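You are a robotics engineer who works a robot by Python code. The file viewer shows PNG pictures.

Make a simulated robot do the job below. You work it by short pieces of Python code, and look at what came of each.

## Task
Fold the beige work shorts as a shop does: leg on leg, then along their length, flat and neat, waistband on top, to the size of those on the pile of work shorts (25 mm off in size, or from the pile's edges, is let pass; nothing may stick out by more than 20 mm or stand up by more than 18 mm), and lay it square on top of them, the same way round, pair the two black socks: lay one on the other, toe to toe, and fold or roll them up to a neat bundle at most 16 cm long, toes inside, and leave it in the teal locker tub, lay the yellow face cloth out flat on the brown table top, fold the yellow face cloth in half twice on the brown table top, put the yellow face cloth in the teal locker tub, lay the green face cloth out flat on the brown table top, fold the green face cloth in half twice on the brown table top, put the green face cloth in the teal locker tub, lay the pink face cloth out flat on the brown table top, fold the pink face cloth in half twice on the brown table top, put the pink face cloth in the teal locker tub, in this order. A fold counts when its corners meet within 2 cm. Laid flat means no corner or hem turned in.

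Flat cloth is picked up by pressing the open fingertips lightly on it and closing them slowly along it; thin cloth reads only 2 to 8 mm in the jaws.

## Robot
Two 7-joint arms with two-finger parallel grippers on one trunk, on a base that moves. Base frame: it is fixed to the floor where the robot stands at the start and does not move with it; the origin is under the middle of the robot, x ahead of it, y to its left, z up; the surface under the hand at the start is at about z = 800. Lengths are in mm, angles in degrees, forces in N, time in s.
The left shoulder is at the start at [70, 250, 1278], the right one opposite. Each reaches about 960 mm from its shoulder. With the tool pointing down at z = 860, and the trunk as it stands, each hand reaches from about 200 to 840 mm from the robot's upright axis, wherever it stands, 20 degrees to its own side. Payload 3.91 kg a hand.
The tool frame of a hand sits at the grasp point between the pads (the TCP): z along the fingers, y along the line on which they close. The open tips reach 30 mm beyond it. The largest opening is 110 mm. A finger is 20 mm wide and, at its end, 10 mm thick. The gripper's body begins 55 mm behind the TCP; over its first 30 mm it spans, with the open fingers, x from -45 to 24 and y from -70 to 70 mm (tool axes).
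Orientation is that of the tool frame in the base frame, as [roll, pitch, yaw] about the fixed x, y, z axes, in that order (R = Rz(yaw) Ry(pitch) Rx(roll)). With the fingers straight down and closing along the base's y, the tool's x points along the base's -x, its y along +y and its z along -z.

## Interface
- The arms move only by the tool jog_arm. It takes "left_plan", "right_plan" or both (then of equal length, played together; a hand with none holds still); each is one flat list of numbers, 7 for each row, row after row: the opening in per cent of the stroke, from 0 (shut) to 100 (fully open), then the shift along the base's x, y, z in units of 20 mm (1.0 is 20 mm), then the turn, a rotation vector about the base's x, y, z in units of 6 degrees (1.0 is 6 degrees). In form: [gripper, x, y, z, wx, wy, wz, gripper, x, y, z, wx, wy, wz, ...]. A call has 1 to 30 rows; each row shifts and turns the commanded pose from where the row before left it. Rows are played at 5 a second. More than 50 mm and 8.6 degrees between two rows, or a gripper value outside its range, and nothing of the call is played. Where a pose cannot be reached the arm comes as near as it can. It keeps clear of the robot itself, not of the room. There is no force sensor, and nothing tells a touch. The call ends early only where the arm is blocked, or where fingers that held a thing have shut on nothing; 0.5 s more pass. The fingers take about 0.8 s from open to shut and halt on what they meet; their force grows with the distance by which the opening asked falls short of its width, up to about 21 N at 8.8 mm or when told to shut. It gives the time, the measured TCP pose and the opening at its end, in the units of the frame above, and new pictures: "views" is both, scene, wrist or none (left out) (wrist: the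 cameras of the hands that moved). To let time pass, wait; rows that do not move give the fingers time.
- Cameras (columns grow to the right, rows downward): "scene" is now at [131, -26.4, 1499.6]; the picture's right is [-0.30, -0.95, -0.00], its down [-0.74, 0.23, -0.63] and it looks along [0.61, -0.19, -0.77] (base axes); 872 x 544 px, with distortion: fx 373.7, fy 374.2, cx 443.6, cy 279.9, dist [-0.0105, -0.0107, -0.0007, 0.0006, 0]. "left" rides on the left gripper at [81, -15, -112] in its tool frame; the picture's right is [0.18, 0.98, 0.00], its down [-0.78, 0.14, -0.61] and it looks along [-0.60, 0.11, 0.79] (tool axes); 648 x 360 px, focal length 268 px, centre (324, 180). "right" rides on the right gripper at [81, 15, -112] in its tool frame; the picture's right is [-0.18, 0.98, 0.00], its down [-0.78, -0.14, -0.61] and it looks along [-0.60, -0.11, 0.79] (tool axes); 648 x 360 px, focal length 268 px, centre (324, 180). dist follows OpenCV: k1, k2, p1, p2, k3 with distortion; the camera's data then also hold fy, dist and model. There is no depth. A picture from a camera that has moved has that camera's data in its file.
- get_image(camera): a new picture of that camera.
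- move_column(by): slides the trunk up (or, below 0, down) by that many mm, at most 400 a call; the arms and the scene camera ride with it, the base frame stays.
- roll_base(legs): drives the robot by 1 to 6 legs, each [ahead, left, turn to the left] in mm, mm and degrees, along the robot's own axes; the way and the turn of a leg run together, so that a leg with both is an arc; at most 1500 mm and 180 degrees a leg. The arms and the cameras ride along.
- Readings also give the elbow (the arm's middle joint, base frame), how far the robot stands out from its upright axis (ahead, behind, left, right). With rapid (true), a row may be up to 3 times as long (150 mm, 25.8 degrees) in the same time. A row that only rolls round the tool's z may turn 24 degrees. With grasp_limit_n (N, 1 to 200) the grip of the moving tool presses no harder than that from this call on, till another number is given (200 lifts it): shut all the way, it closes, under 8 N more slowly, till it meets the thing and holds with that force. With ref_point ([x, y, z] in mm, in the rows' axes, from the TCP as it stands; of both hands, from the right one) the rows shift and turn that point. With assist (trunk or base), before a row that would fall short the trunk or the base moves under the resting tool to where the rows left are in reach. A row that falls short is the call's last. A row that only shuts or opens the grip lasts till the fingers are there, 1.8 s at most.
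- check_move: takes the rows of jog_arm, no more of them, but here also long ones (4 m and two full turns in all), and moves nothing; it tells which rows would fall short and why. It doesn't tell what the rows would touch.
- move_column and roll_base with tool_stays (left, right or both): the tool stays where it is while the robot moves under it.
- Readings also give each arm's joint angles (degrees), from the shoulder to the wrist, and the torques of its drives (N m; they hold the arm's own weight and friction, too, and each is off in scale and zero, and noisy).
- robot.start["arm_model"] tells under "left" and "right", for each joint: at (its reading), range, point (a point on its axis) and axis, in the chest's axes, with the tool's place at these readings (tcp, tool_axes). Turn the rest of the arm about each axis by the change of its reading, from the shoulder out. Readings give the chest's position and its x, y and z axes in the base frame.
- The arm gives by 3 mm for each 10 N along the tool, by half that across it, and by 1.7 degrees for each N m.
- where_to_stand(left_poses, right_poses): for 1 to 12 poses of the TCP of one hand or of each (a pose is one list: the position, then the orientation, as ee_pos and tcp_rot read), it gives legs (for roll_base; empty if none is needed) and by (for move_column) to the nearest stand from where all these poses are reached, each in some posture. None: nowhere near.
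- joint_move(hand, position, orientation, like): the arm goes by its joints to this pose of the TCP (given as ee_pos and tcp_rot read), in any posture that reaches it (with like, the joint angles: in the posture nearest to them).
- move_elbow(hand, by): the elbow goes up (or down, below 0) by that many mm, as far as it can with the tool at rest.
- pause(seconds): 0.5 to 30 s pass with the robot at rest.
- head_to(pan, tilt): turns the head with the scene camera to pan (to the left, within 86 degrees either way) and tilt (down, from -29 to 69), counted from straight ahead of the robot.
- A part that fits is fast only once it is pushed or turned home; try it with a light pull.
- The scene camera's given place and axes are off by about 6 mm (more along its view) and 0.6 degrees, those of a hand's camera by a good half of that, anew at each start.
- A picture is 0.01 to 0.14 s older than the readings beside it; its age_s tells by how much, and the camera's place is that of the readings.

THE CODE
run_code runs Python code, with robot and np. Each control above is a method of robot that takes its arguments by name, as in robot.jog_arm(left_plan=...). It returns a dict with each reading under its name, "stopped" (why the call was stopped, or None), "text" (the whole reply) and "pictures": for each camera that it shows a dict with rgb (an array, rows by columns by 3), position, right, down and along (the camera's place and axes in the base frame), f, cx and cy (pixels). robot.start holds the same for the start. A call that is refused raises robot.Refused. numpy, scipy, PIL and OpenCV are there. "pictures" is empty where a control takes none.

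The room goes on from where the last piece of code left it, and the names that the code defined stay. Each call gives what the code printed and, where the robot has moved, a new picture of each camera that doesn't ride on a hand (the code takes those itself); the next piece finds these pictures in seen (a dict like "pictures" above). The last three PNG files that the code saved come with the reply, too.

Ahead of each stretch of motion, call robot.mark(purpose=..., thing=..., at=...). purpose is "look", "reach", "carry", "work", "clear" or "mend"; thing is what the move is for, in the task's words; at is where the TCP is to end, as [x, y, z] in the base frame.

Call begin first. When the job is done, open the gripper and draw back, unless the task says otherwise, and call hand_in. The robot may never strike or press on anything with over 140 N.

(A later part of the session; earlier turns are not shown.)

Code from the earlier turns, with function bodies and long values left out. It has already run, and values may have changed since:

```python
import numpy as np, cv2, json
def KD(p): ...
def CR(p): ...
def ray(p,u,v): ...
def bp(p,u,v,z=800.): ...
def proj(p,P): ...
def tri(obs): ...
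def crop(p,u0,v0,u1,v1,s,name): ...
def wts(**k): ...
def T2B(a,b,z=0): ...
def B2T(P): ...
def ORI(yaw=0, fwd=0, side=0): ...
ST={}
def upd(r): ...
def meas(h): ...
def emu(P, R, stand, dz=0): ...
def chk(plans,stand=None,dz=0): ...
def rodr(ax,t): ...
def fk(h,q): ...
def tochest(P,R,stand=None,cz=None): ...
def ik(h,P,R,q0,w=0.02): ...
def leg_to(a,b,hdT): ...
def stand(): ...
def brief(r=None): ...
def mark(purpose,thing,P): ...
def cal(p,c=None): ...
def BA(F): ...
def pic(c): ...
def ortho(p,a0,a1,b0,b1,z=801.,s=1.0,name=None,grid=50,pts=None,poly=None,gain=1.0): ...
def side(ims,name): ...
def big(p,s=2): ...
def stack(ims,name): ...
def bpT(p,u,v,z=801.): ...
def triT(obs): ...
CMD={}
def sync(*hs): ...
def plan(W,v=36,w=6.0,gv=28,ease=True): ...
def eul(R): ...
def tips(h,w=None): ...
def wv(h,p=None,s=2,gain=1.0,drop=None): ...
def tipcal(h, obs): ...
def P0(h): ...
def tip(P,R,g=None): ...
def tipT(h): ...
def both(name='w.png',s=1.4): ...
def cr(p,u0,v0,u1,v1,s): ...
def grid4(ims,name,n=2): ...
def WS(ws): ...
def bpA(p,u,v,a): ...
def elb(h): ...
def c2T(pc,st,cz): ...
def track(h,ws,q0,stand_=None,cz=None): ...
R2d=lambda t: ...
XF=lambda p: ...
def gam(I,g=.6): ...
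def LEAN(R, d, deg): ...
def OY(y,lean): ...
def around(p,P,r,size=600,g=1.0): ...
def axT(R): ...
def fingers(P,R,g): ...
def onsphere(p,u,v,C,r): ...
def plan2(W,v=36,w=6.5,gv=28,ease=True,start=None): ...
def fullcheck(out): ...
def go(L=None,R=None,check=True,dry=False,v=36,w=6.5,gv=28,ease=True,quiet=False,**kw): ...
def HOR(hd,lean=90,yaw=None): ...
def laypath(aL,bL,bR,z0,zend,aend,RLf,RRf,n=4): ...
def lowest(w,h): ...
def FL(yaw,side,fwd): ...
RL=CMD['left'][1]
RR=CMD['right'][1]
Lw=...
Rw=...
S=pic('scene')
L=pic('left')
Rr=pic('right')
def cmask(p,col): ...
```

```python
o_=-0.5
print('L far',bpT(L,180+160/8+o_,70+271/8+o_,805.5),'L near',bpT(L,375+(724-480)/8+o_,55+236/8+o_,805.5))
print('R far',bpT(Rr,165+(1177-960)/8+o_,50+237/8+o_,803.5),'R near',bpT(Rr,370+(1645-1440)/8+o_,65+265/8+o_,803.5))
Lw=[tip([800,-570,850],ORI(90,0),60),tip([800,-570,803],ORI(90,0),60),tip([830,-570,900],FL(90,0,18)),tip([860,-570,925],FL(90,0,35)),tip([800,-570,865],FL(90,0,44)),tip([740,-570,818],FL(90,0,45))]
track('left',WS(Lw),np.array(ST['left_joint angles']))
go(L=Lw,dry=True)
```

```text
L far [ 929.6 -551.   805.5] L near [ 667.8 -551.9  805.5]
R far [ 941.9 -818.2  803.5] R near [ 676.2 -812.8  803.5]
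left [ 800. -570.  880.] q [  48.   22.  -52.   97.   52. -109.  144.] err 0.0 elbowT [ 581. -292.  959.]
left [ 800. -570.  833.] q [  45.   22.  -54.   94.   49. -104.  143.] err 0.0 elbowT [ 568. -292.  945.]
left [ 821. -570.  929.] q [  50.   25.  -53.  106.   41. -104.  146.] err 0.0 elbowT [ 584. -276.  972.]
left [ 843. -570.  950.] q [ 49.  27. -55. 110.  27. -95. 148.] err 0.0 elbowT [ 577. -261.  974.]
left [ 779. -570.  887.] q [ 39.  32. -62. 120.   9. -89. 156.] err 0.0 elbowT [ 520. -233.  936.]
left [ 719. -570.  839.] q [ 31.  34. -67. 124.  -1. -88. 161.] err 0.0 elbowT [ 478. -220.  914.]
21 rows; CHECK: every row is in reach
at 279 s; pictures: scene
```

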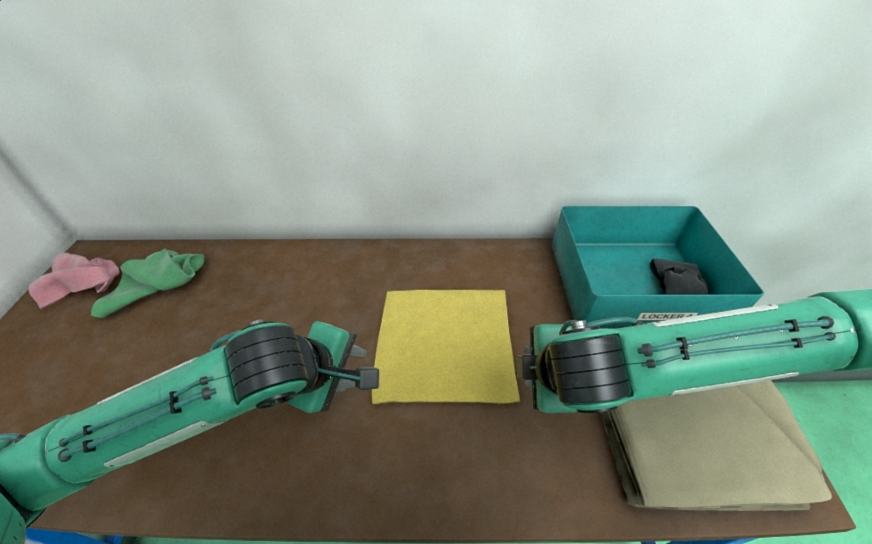

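```python
mark('reach','yellow face cloth',T2B(804,-792,870))
go(L=[tip([770,-560,875],ORI(84,10),58),tip([799,-570,845],ORI(90,0),60)],R=[tip([775,-798,875],ORI(90,10),58),tip([804,-791,845],ORI(90,0),60)],v=26)
S=pic('scene');L=pic('left');Rr=pic('right')
both()
side([ortho(L,640,960,-660,-510,805.5,2.5,grid=20),ortho(Rr,640,960,-860,-710,803.5,2.5,grid=20)],'o.png')
```

```text
left 8 rows tip [ 798.5 -568.   844.6] lag [-0.5  2.1 -0.4] rot 0.1 w 58.9 q [  49   25  -55   98   54 -107  147]
right 8 rows tip [ 803.1 -791.   846.2] lag [-0.9  0.1  1.2] rot 0.3 w 58.9 q [ 80  31 -96  97  80 -80 -23]
at 281 s; pictures: scene, w.png, o.png
```

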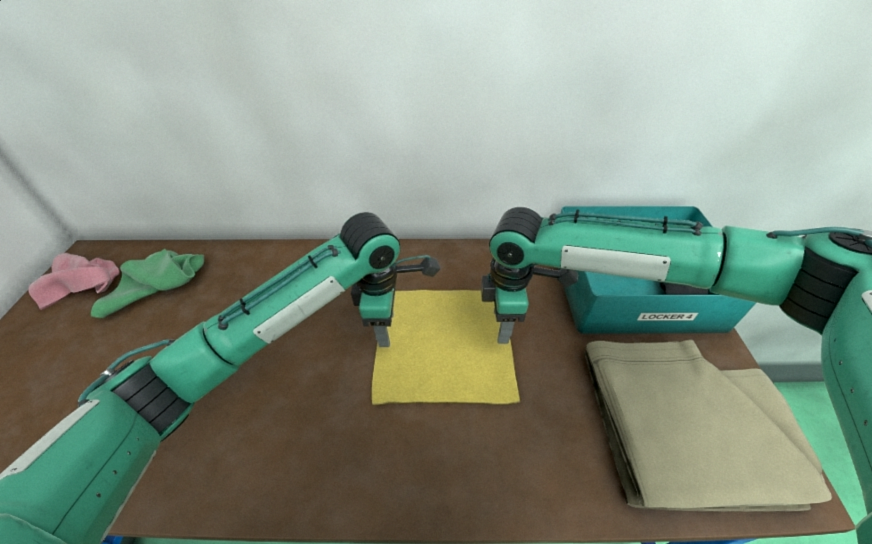

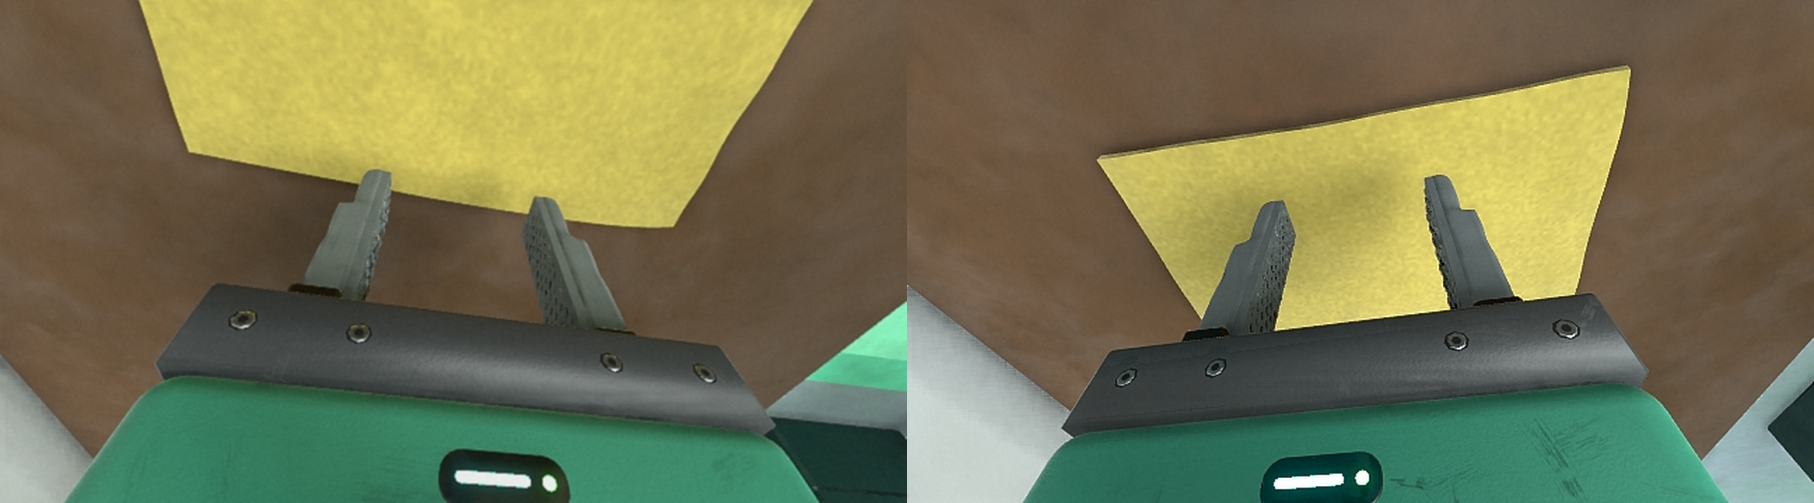

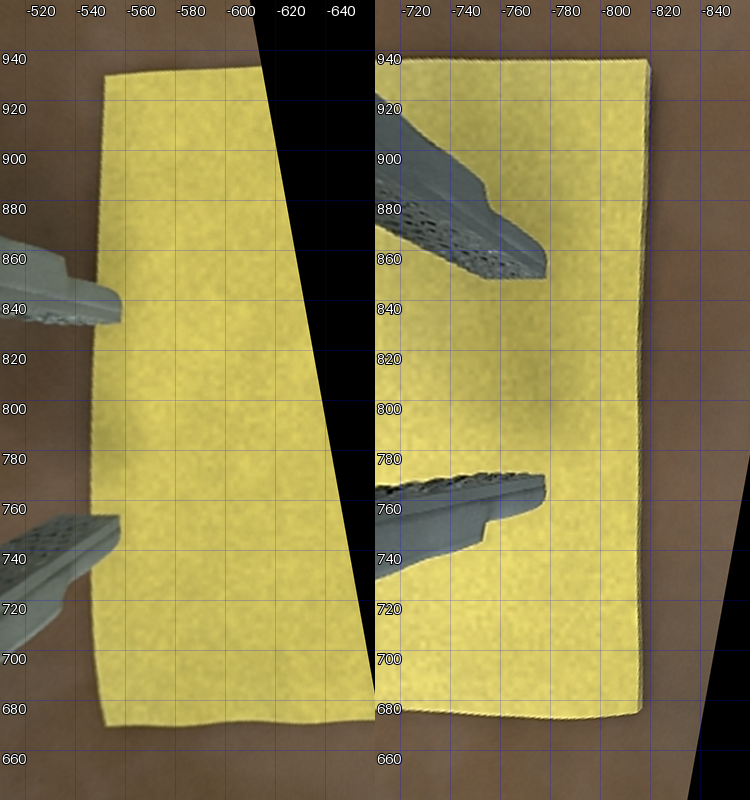

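```python
V=ORI(90,0)
go(L=[tip([801.5,-571,812],V,60),tip([801.5,-571,801.5],V,60)],R=[tip([805.5,-792,810],V,60),tip([805.5,-792,799],V,60)],v=[20,7])
go(L=[(None,None,16),(None,None,0)],R=[(None,None,16),(None,None,0)],gv=6,ease=False)
S=pic('scene');L=pic('left');Rr=pic('right')
both()
side([cr(S,330,270,560,430,5)],'z.png')
```

```text
left 6 rows tip [ 801.3 -569.8  803.5] lag [-0.2  1.2  2. ] rot 0.1 w 58.9 q [  47   24  -57   95   51 -102  144]
right 6 rows tip [ 804.9 -792.3  801.5] lag [-0.7 -0.2  2.5] rot 0.4 w 58.9 q [ 76  30 -98  94  76 -77 -24]
left 9 rows tip [ 801.2 -570.1  803.5] lag [-0.3  1.   2. ] rot 0.2 w 9.0 q [  47   24  -56   95   51 -102  144]
right 9 rows tip [ 804.9 -792.1  801.5] lag [-0.7 -0.1  2.5] rot 0.1 w 8.2 q [ 76  30 -97  94  76 -77 -24]
at 290 s; pictures: scene, w.png, z.png
```

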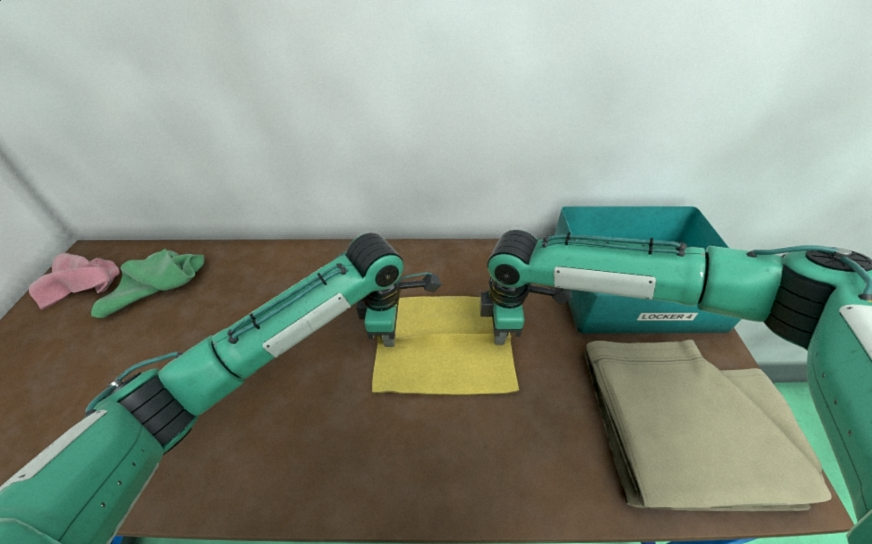

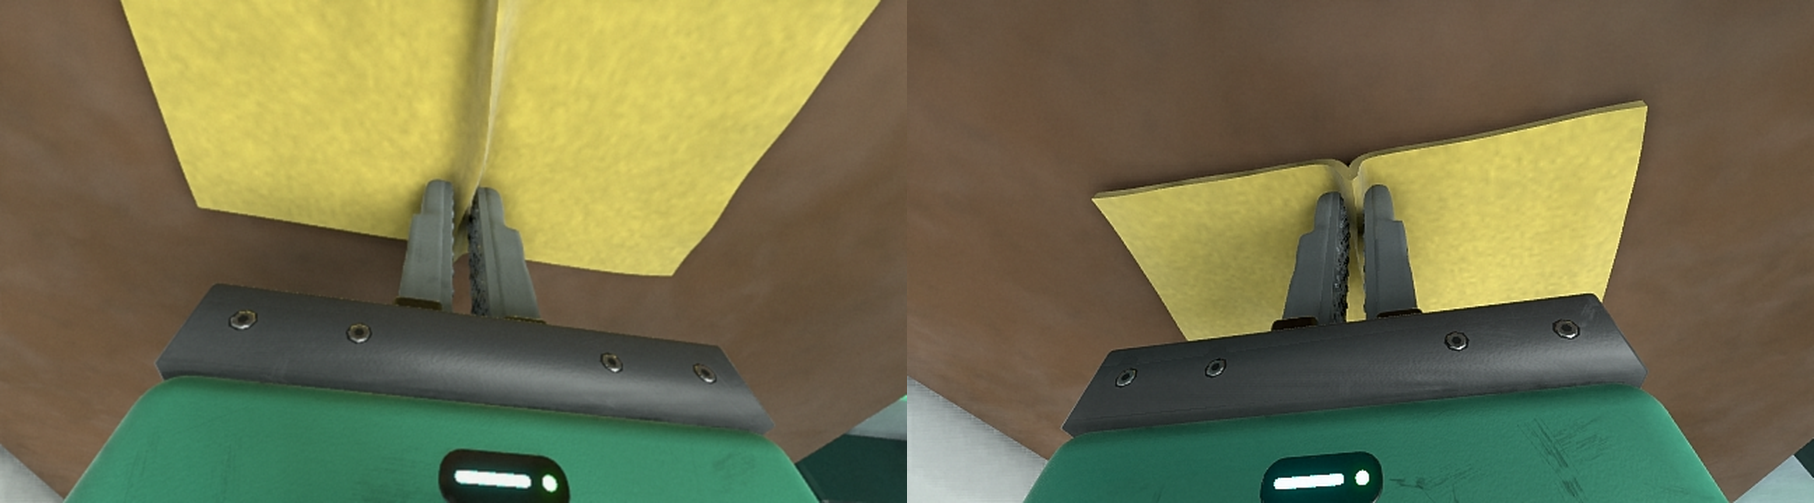

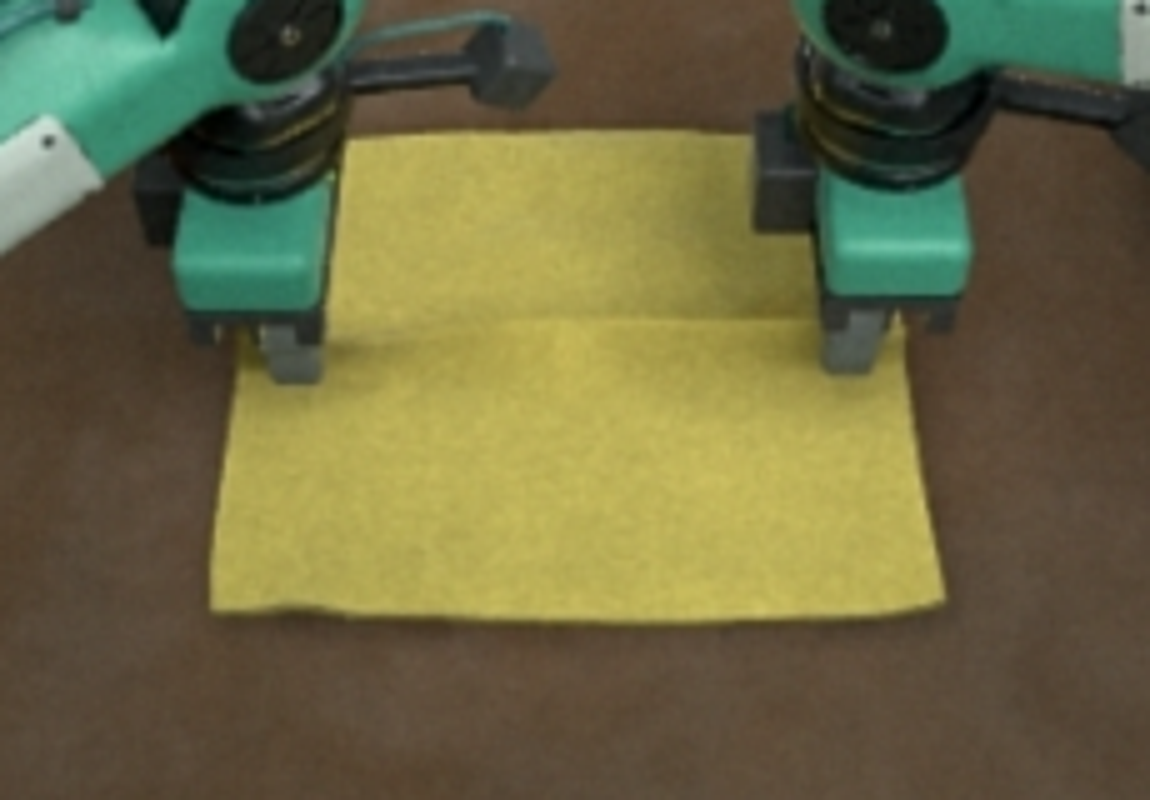

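```python
mark('work','yellow face cloth',T2B(835,-792,955))
go(L=[tip([808,-571,880],FL(90,0,8)),tip([850,-571,932],FL(90,0,36))],R=[tip([812,-792.5,878],FL(90,0,8)),tip([854,-792.5,930],FL(90,0,36))],v=26)
S=pic('scene');L=pic('left');Rr=pic('right')
both()
side([cr(S,330,220,560,400,5)],'z.png')
```

```text
left 9 rows tip [ 849.7 -569.7  932.4] lag [-0.2  1.2  0.4] rot 0.3 w 4.7 q [ 52  30 -59 114  29 -96 152]
right 9 rows tip [ 853.6 -793.4  930.8] lag [-0.5 -0.9  0.7] rot 0.1 w 4.3 q [ 85  35 -98 113  45 -76  -4]
at 293 s; pictures: scene, w.png, z.png
```

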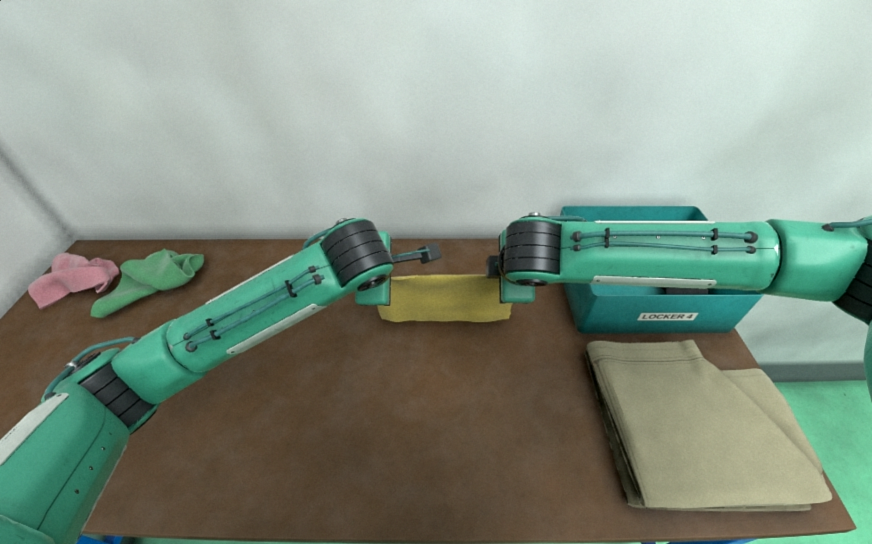

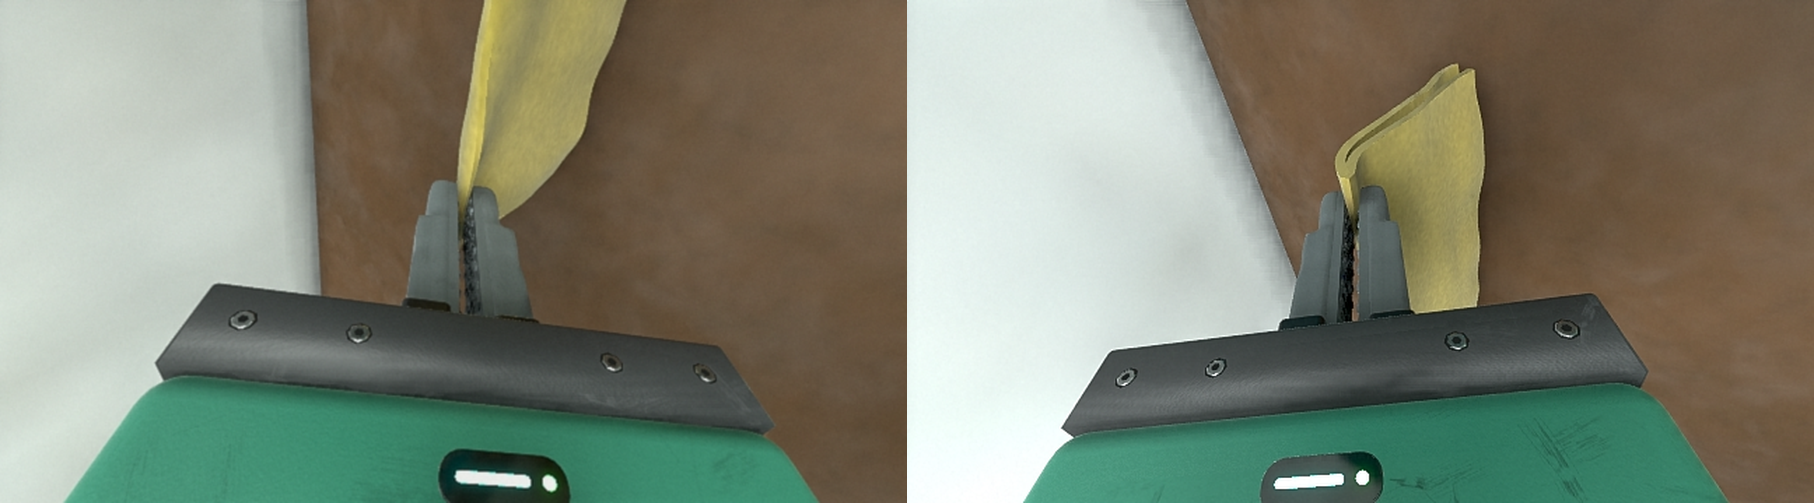

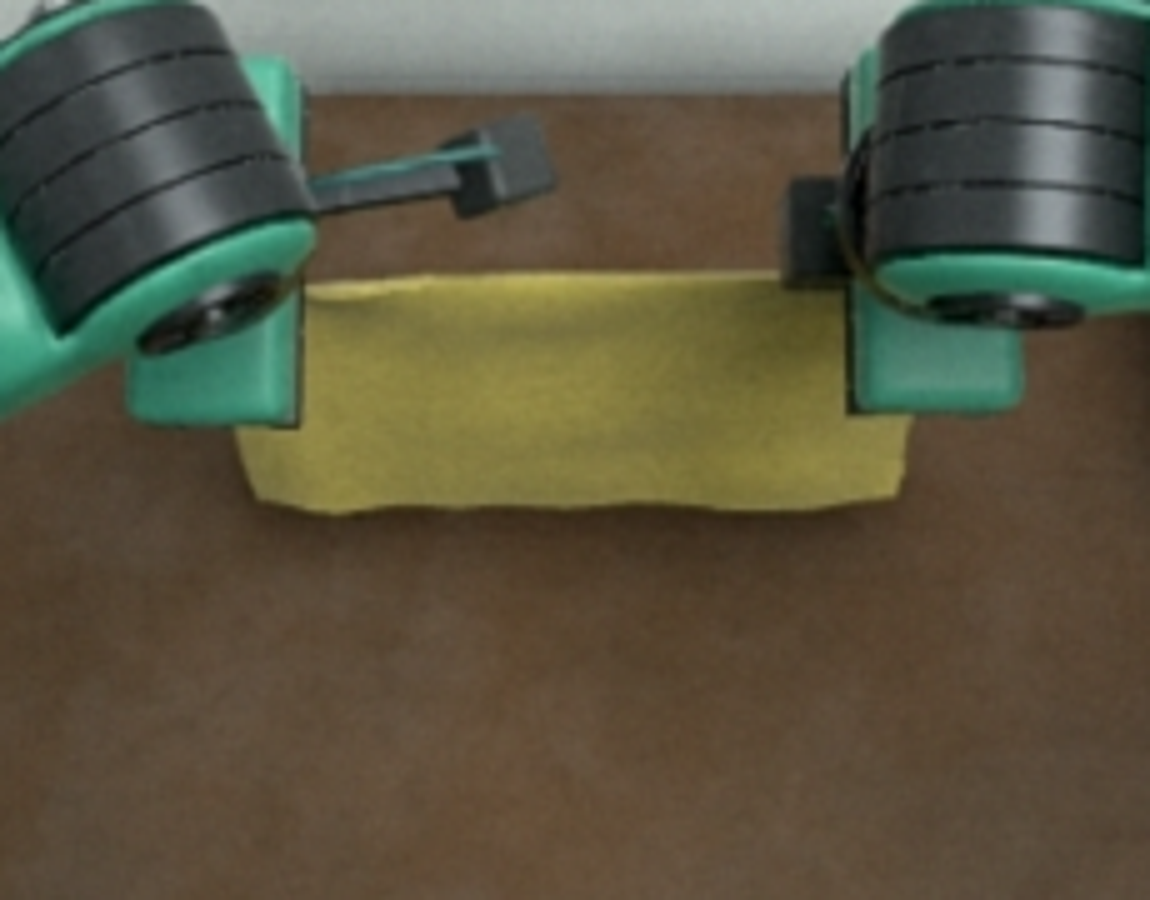

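```python
def lay2(a0,bL,bR,da=4,dz=-2,yl=90):
    pts=[(a0-22,908,40),(a0-68,862,44),(a0-106,828,45),(a0-128,814,45)]
    return [tip([a,bL,z],FL(yl,0,f)) for a,z,f in pts],[tip([a+da,bR,z+dz],FL(90,0,f)) for a,z,f in pts]
Lw,Rw=lay2(850,-571,-792.5)
mark('work','yellow face cloth',T2B(*Rw[-1][0]))
go(L=Lw,R=Rw,v=20)
print(elb('left'))
S=pic('scene');L=pic('left');Rr=pic('right')
both()
side([cr(S,330,260,560,440,5)],'z.png')
```

```text
left 12 rows tip [ 721.9 -570.   814.2] lag [-0.1  0.9  0.2] rot 0.2 w 4.7 q [ 18  30 -56 127  -7 -88 151]
right 12 rows tip [ 725.3 -792.9  813.3] lag [-0.6 -0.5  1.4] rot 0.3 w 4.3 q [  69   35 -111  126   11  -85   16]
[ 417. -246.  868.]
at 296 s; pictures: scene, w.png, z.png
```

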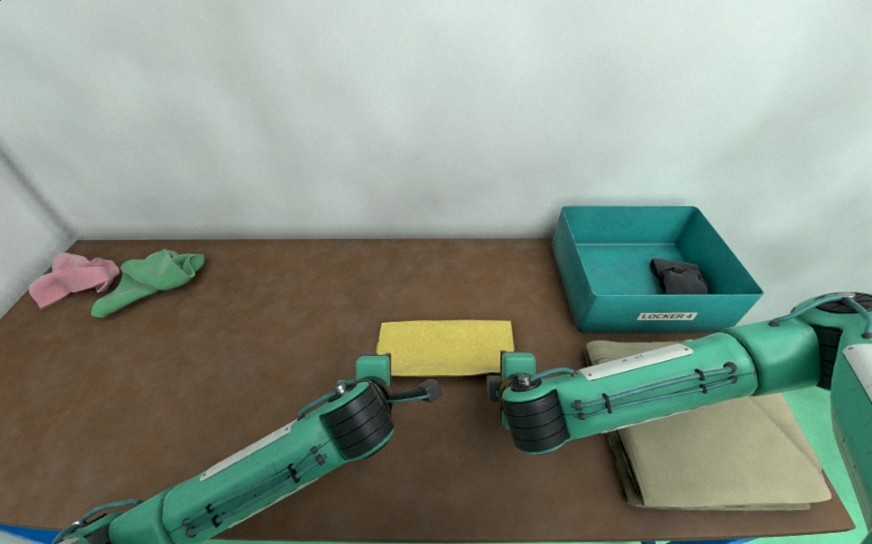

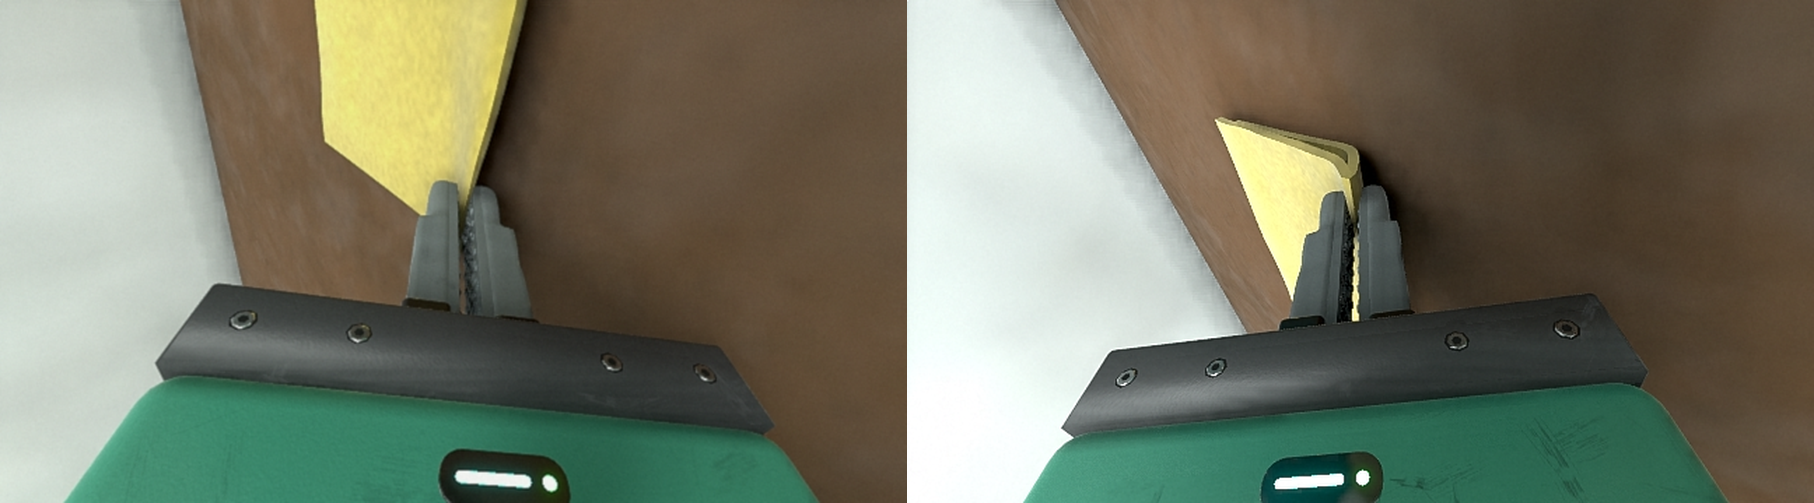

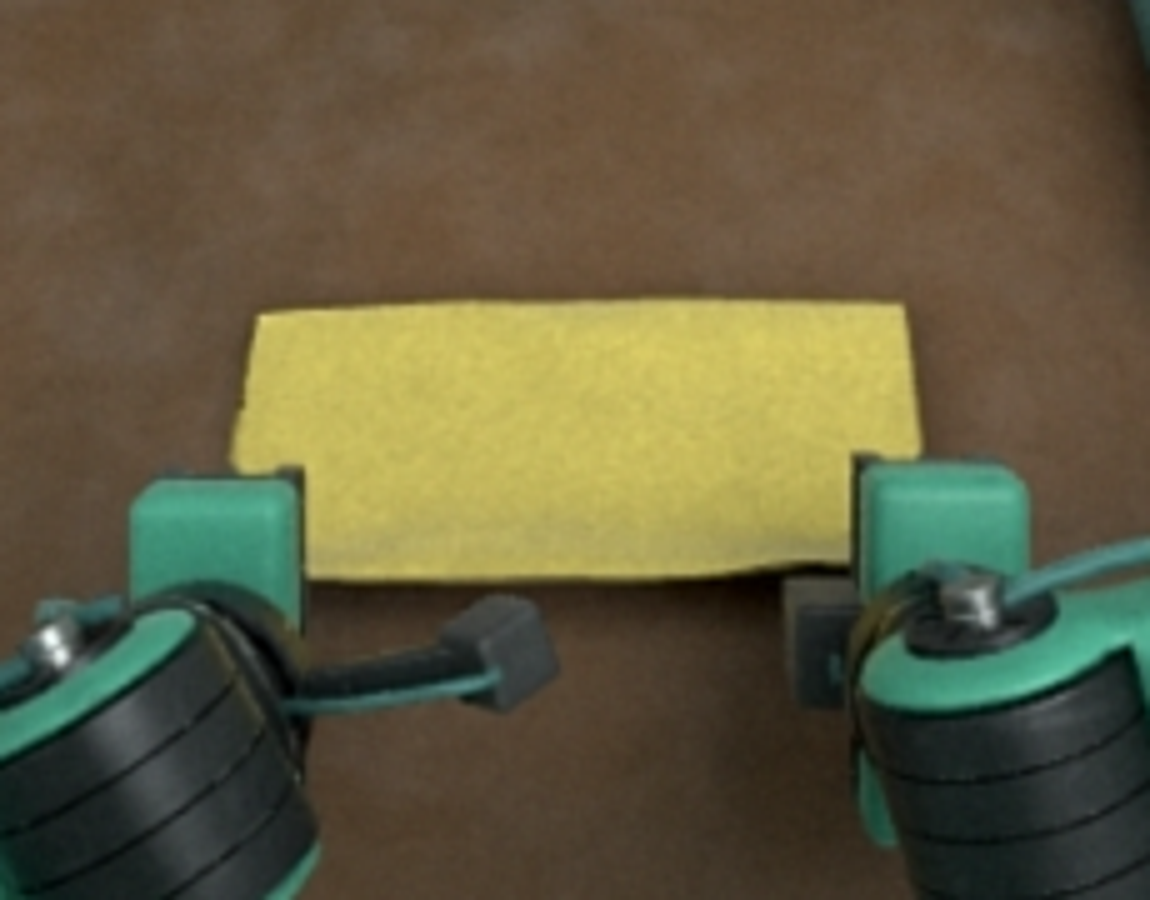

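```python
mark('clear','yellow face cloth',T2B(740,-430,980))
upd(robot.move_elbow(hand='left',by=90)); print(elb('left'),ST['left_joint angles'])
RL=CMD['left'][1];RR=CMD['right'][1]
Lw=[tip([728,-571,821],RL,24),tip([694,-563,825],RL,26),tip([715,-520,890],FL(66,-10,32),40),tip([770,-400,960],ORI(5,15),40)]
Rw=[tip([732,-792.5,819],RR,24),tip([698,-797,823],RR,26),tip([715,-785,880],FL(68,0,32),50),tip([768,-686,862],ORI(0,0),62)]
track('left',WS(Lw),np.array(ST['left_joint angles']));track('right',WS(Rw),np.array(ST['right_joint angles']))
go(L=Lw,R=Rw,v=[8,16,30,34],w=7,gv=12)
S=pic('scene');L=pic('left');Rr=pic('right')
both()
side([ortho(S,660,880,-860,-500,808,2.5,grid=20),ortho(Rr,660,880,-860,-500,807,2.5,grid=20)],'o.png')
```

```text
[ 511. -203.  952.] [40.2, 37.3, -80.0, 126.8, 1.0, -89.6, 172.2]
left [ 707. -571.  842.] q [ 38.  36. -76. 126.   2. -89. 169.] err 0.0 elbowT [ 505. -208.  943.]
left [ 673. -563.  846.] q [ 35.  38. -76. 131.  -2. -92. 169.] err 0.0 elbowT [ 485. -199.  935.]
left [ 699. -515.  915.] q [ 48.  51. -68. 134.  35. -80. 140.] err 0.0 elbowT [ 496. -129. 1029.]
left [ 762. -400.  989.] q [ 65.  58. -65. 120.  68. -92.  62.] err 0.0 elbowT [ 504. -100. 1113.]
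right [ 711. -792.  840.] q [  70.   35. -110.  125.   12.  -85.   16.] err 0.0 elbowT [  604. -1147.  1080.]
right [ 677. -797.  844.] q [  68.   36. -112.  130.   10.  -89.   17.] err 0.0 elbowT [  598. -1151.  1073.]
right [ 699. -785.  905.] q [ 71.  37. -95. 130.  36. -89.  27.] err 0.0 elbowT [  604. -1155.  1093.]
right [ 768. -686.  892.] q [ 63.  17. -74.  95.  65. -99.  72.] err 0.0 elbowT [  640. -1030.  1033.]
left 23 rows tip [ 770.  -398.9  959.3] lag [ 0.   1.1 -0.7] rot 0.2 w 38.6 q [ 60  57 -58 121  66 -95  61]
right 23 rows tip [ 767.  -685.7  863.1] lag [-0.9  0.3  1.1] rot 0.2 w 62.0 q [  62   17  -73   96   64 -100   73]
at 303 s; pictures: scene, w.png, o.png
```

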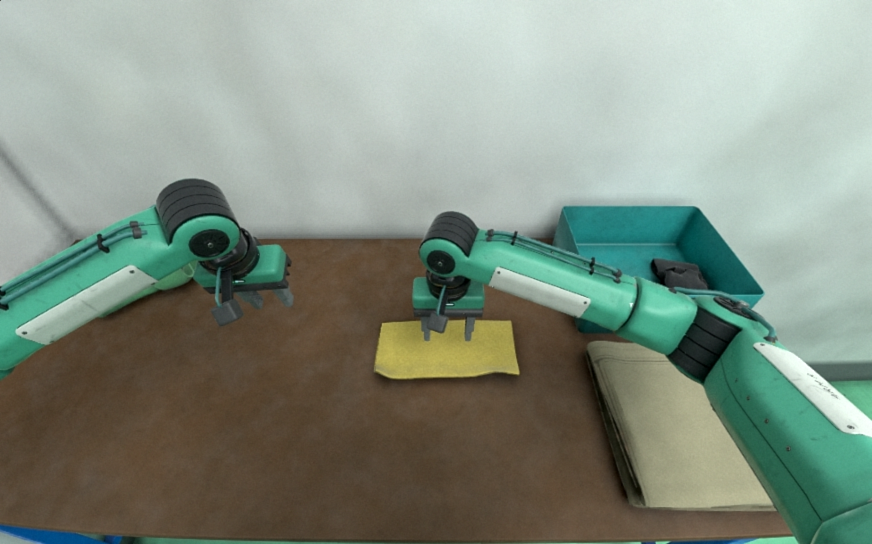

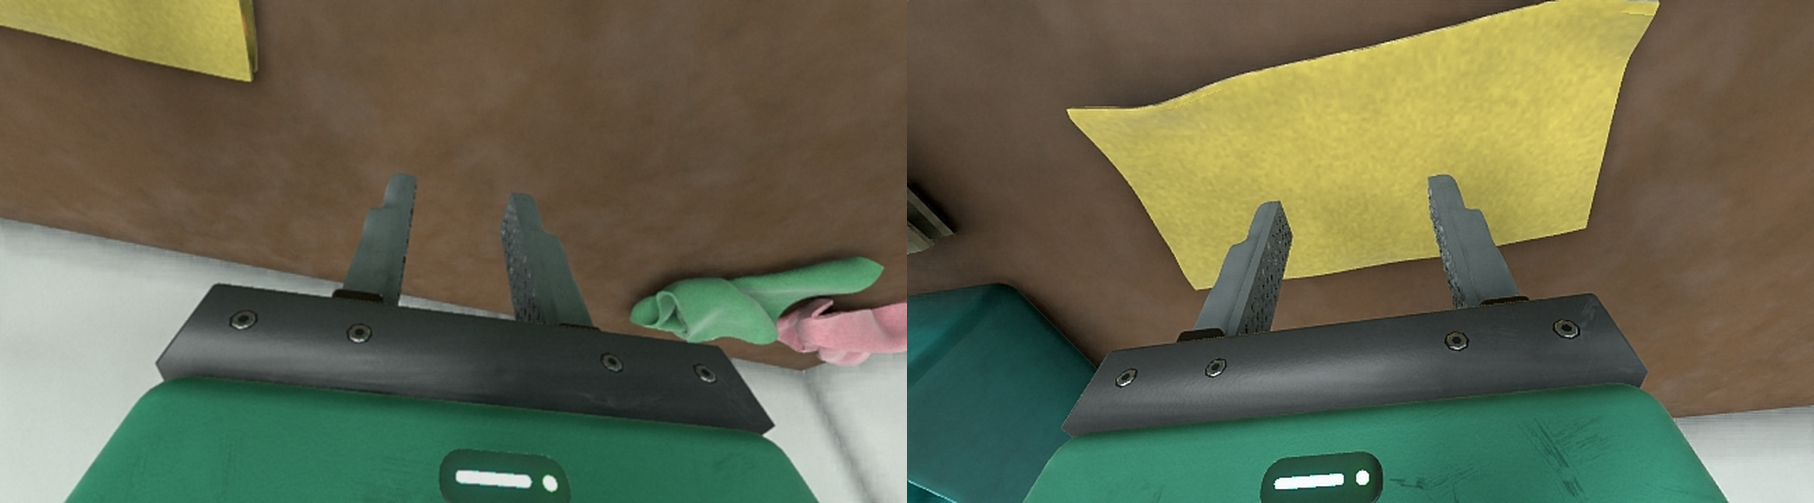

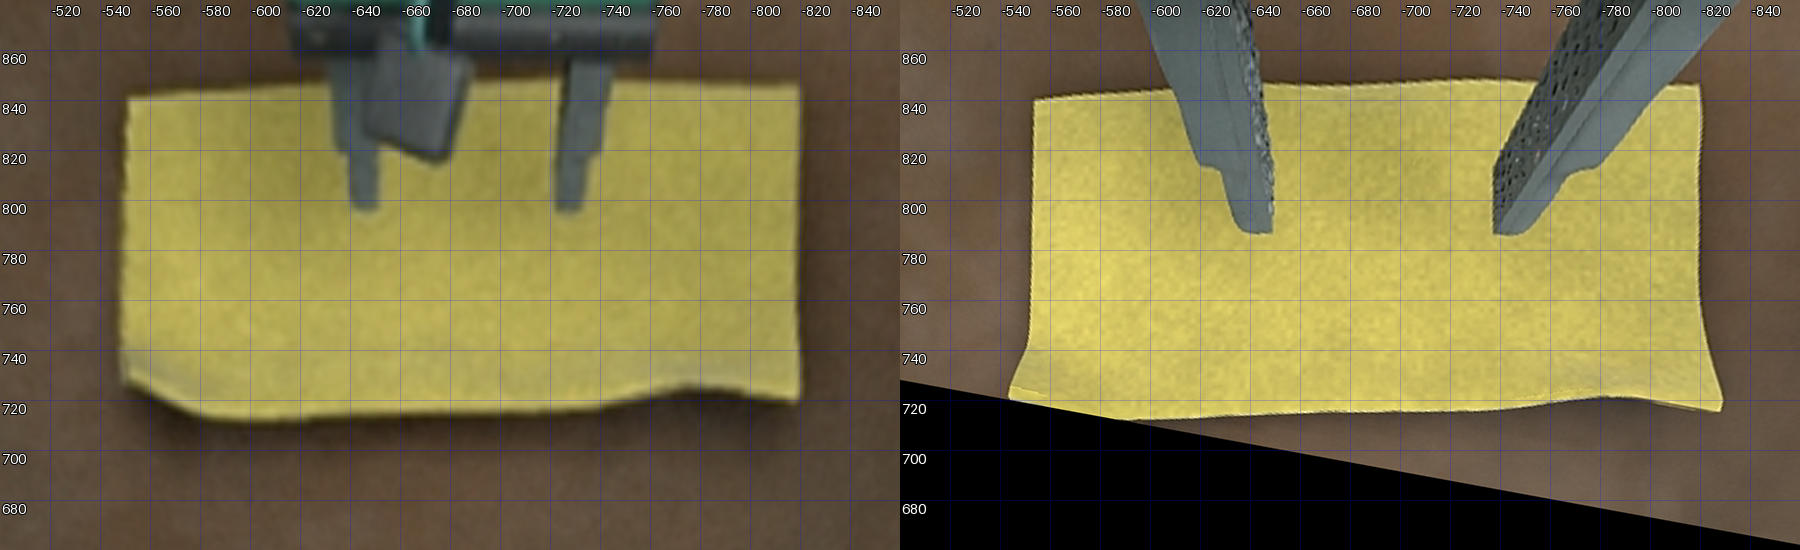

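```python
S31,L31,R31=S,L,Rr
V0=ORI(0,0)
mark('reach','yellow face cloth',T2B(779,-686.5,832))
go(R=[tip([779,-686.5,816],V0,64),tip([779,-686.5,802],V0,64)],v=[20,7])
go(R=[(None,None,22),(None,None,0)],gv=6,ease=False)
S=pic('scene');L=pic('left');Rr=pic('right')
both()
side([cr(S,330,260,560,420,5),cr(L31,140,0,220,80,8)],'z.png')
```

```text
right 6 rows tip [ 778.  -686.   804.6] lag [-0.9  0.6  2.6] rot 0.2 w 62.0 q [ 59  16 -75  91  60 -95  69]
right 8 rows tip [ 778.  -686.5  804.5] lag [-1.   0.1  2.5] rot 0.2 w 13.3 q [ 59  16 -75  91  60 -95  69]
at 307 s; pictures: scene, w.png, z.png
```

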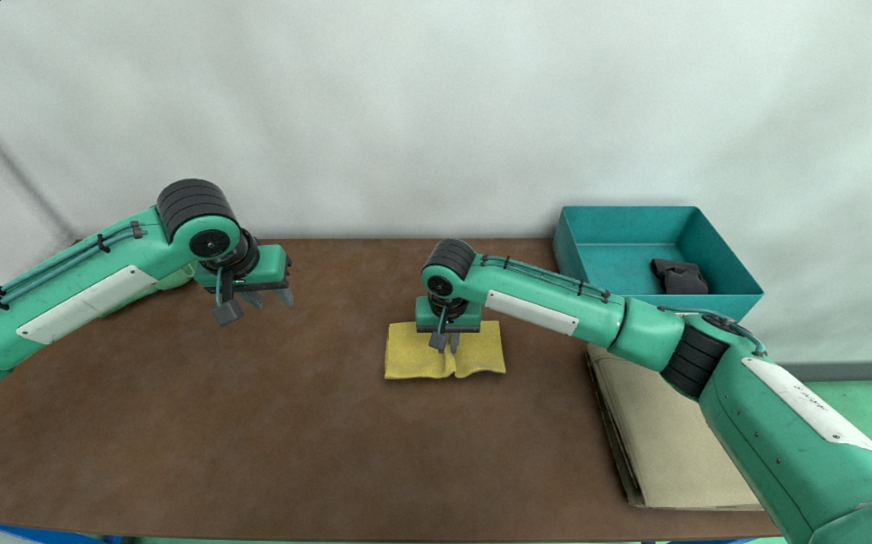

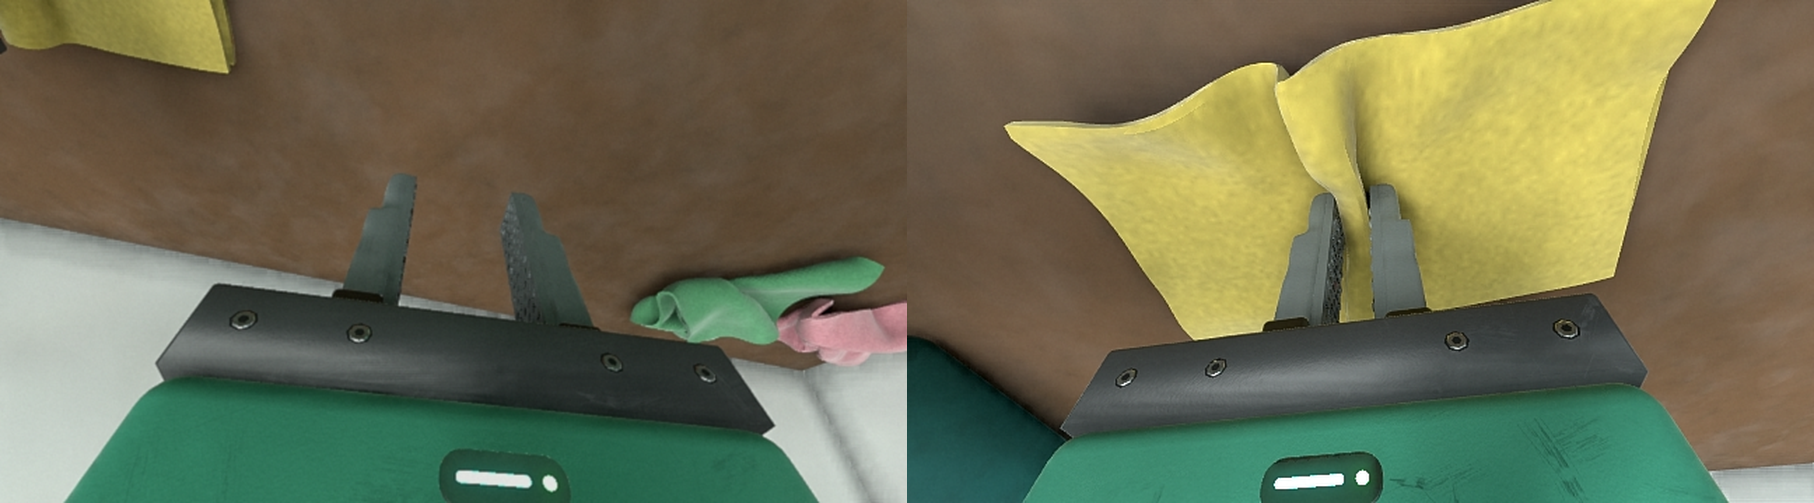

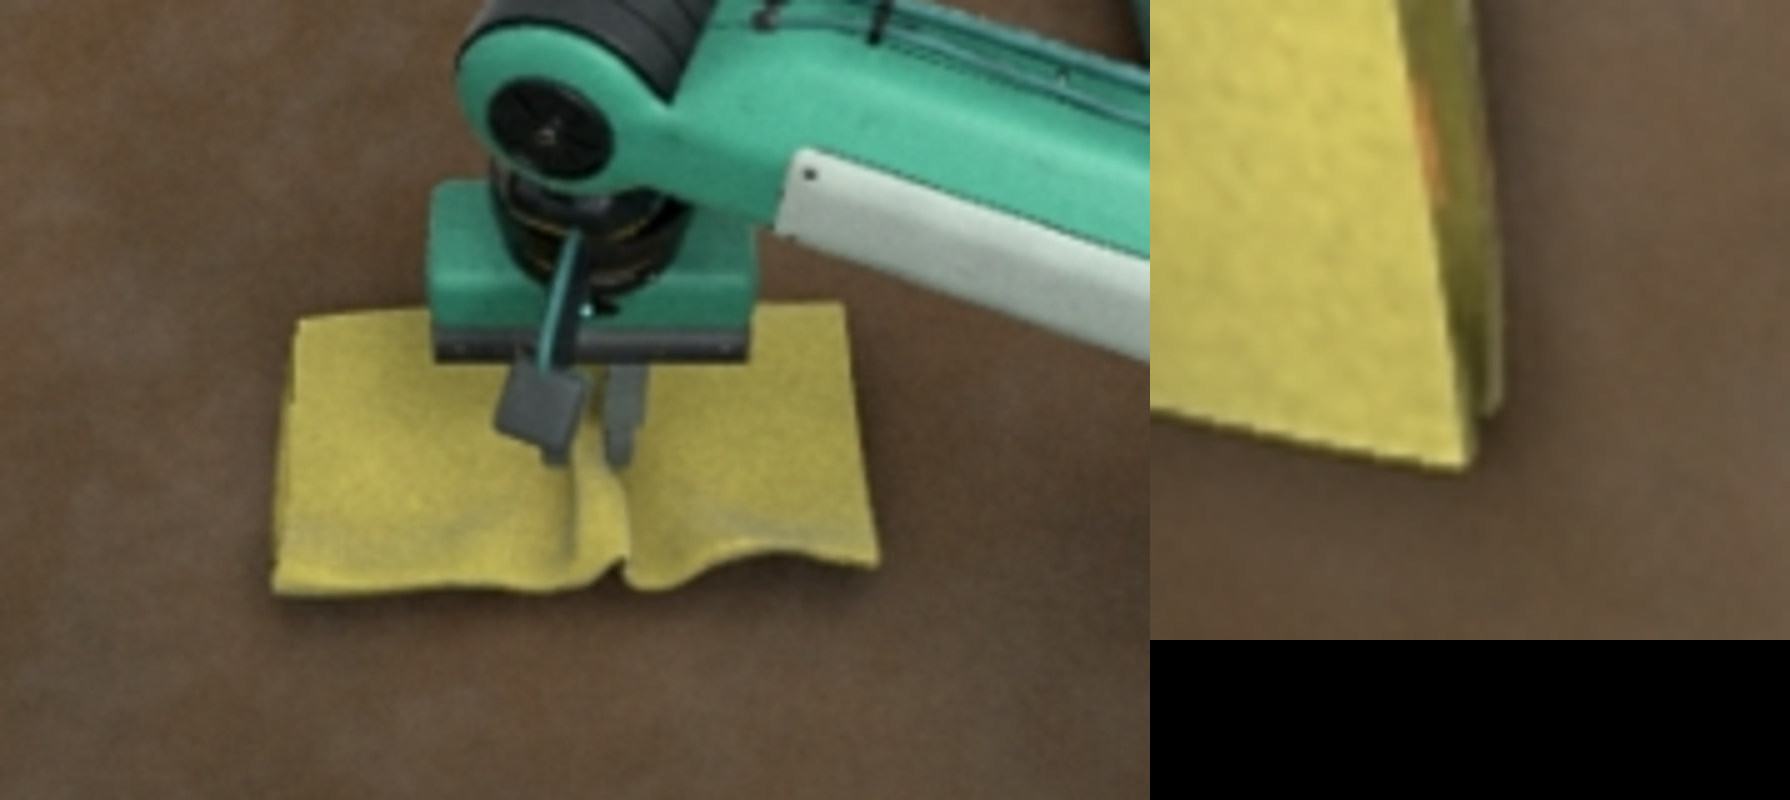

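```python
side([ortho(S,660,880,-860,-500,808,2.5,grid=20),ortho(Rr,660,880,-860,-500,807,2.5,grid=20)],'o.png')
mark('work','yellow face cloth',T2B(779,-673,955))
go(R=[tip([779,-682,880],ORI(0,0,8)),tip([779,-655,930],ORI(0,0,36))],v=26)
S=pic('scene');L=pic('left');Rr=pic('right')
both()
side([cr(S,350,220,560,400,5)],'z.png')
```

```text
right 9 rows tip [ 778.4 -655.7  931.1] lag [-0.4 -0.6  1.2] rot 0.5 w 9.4 q [ 53  25 -55 103  76 -79  63]
at 309 s; pictures: scene, o.png, w.png, z.png
```

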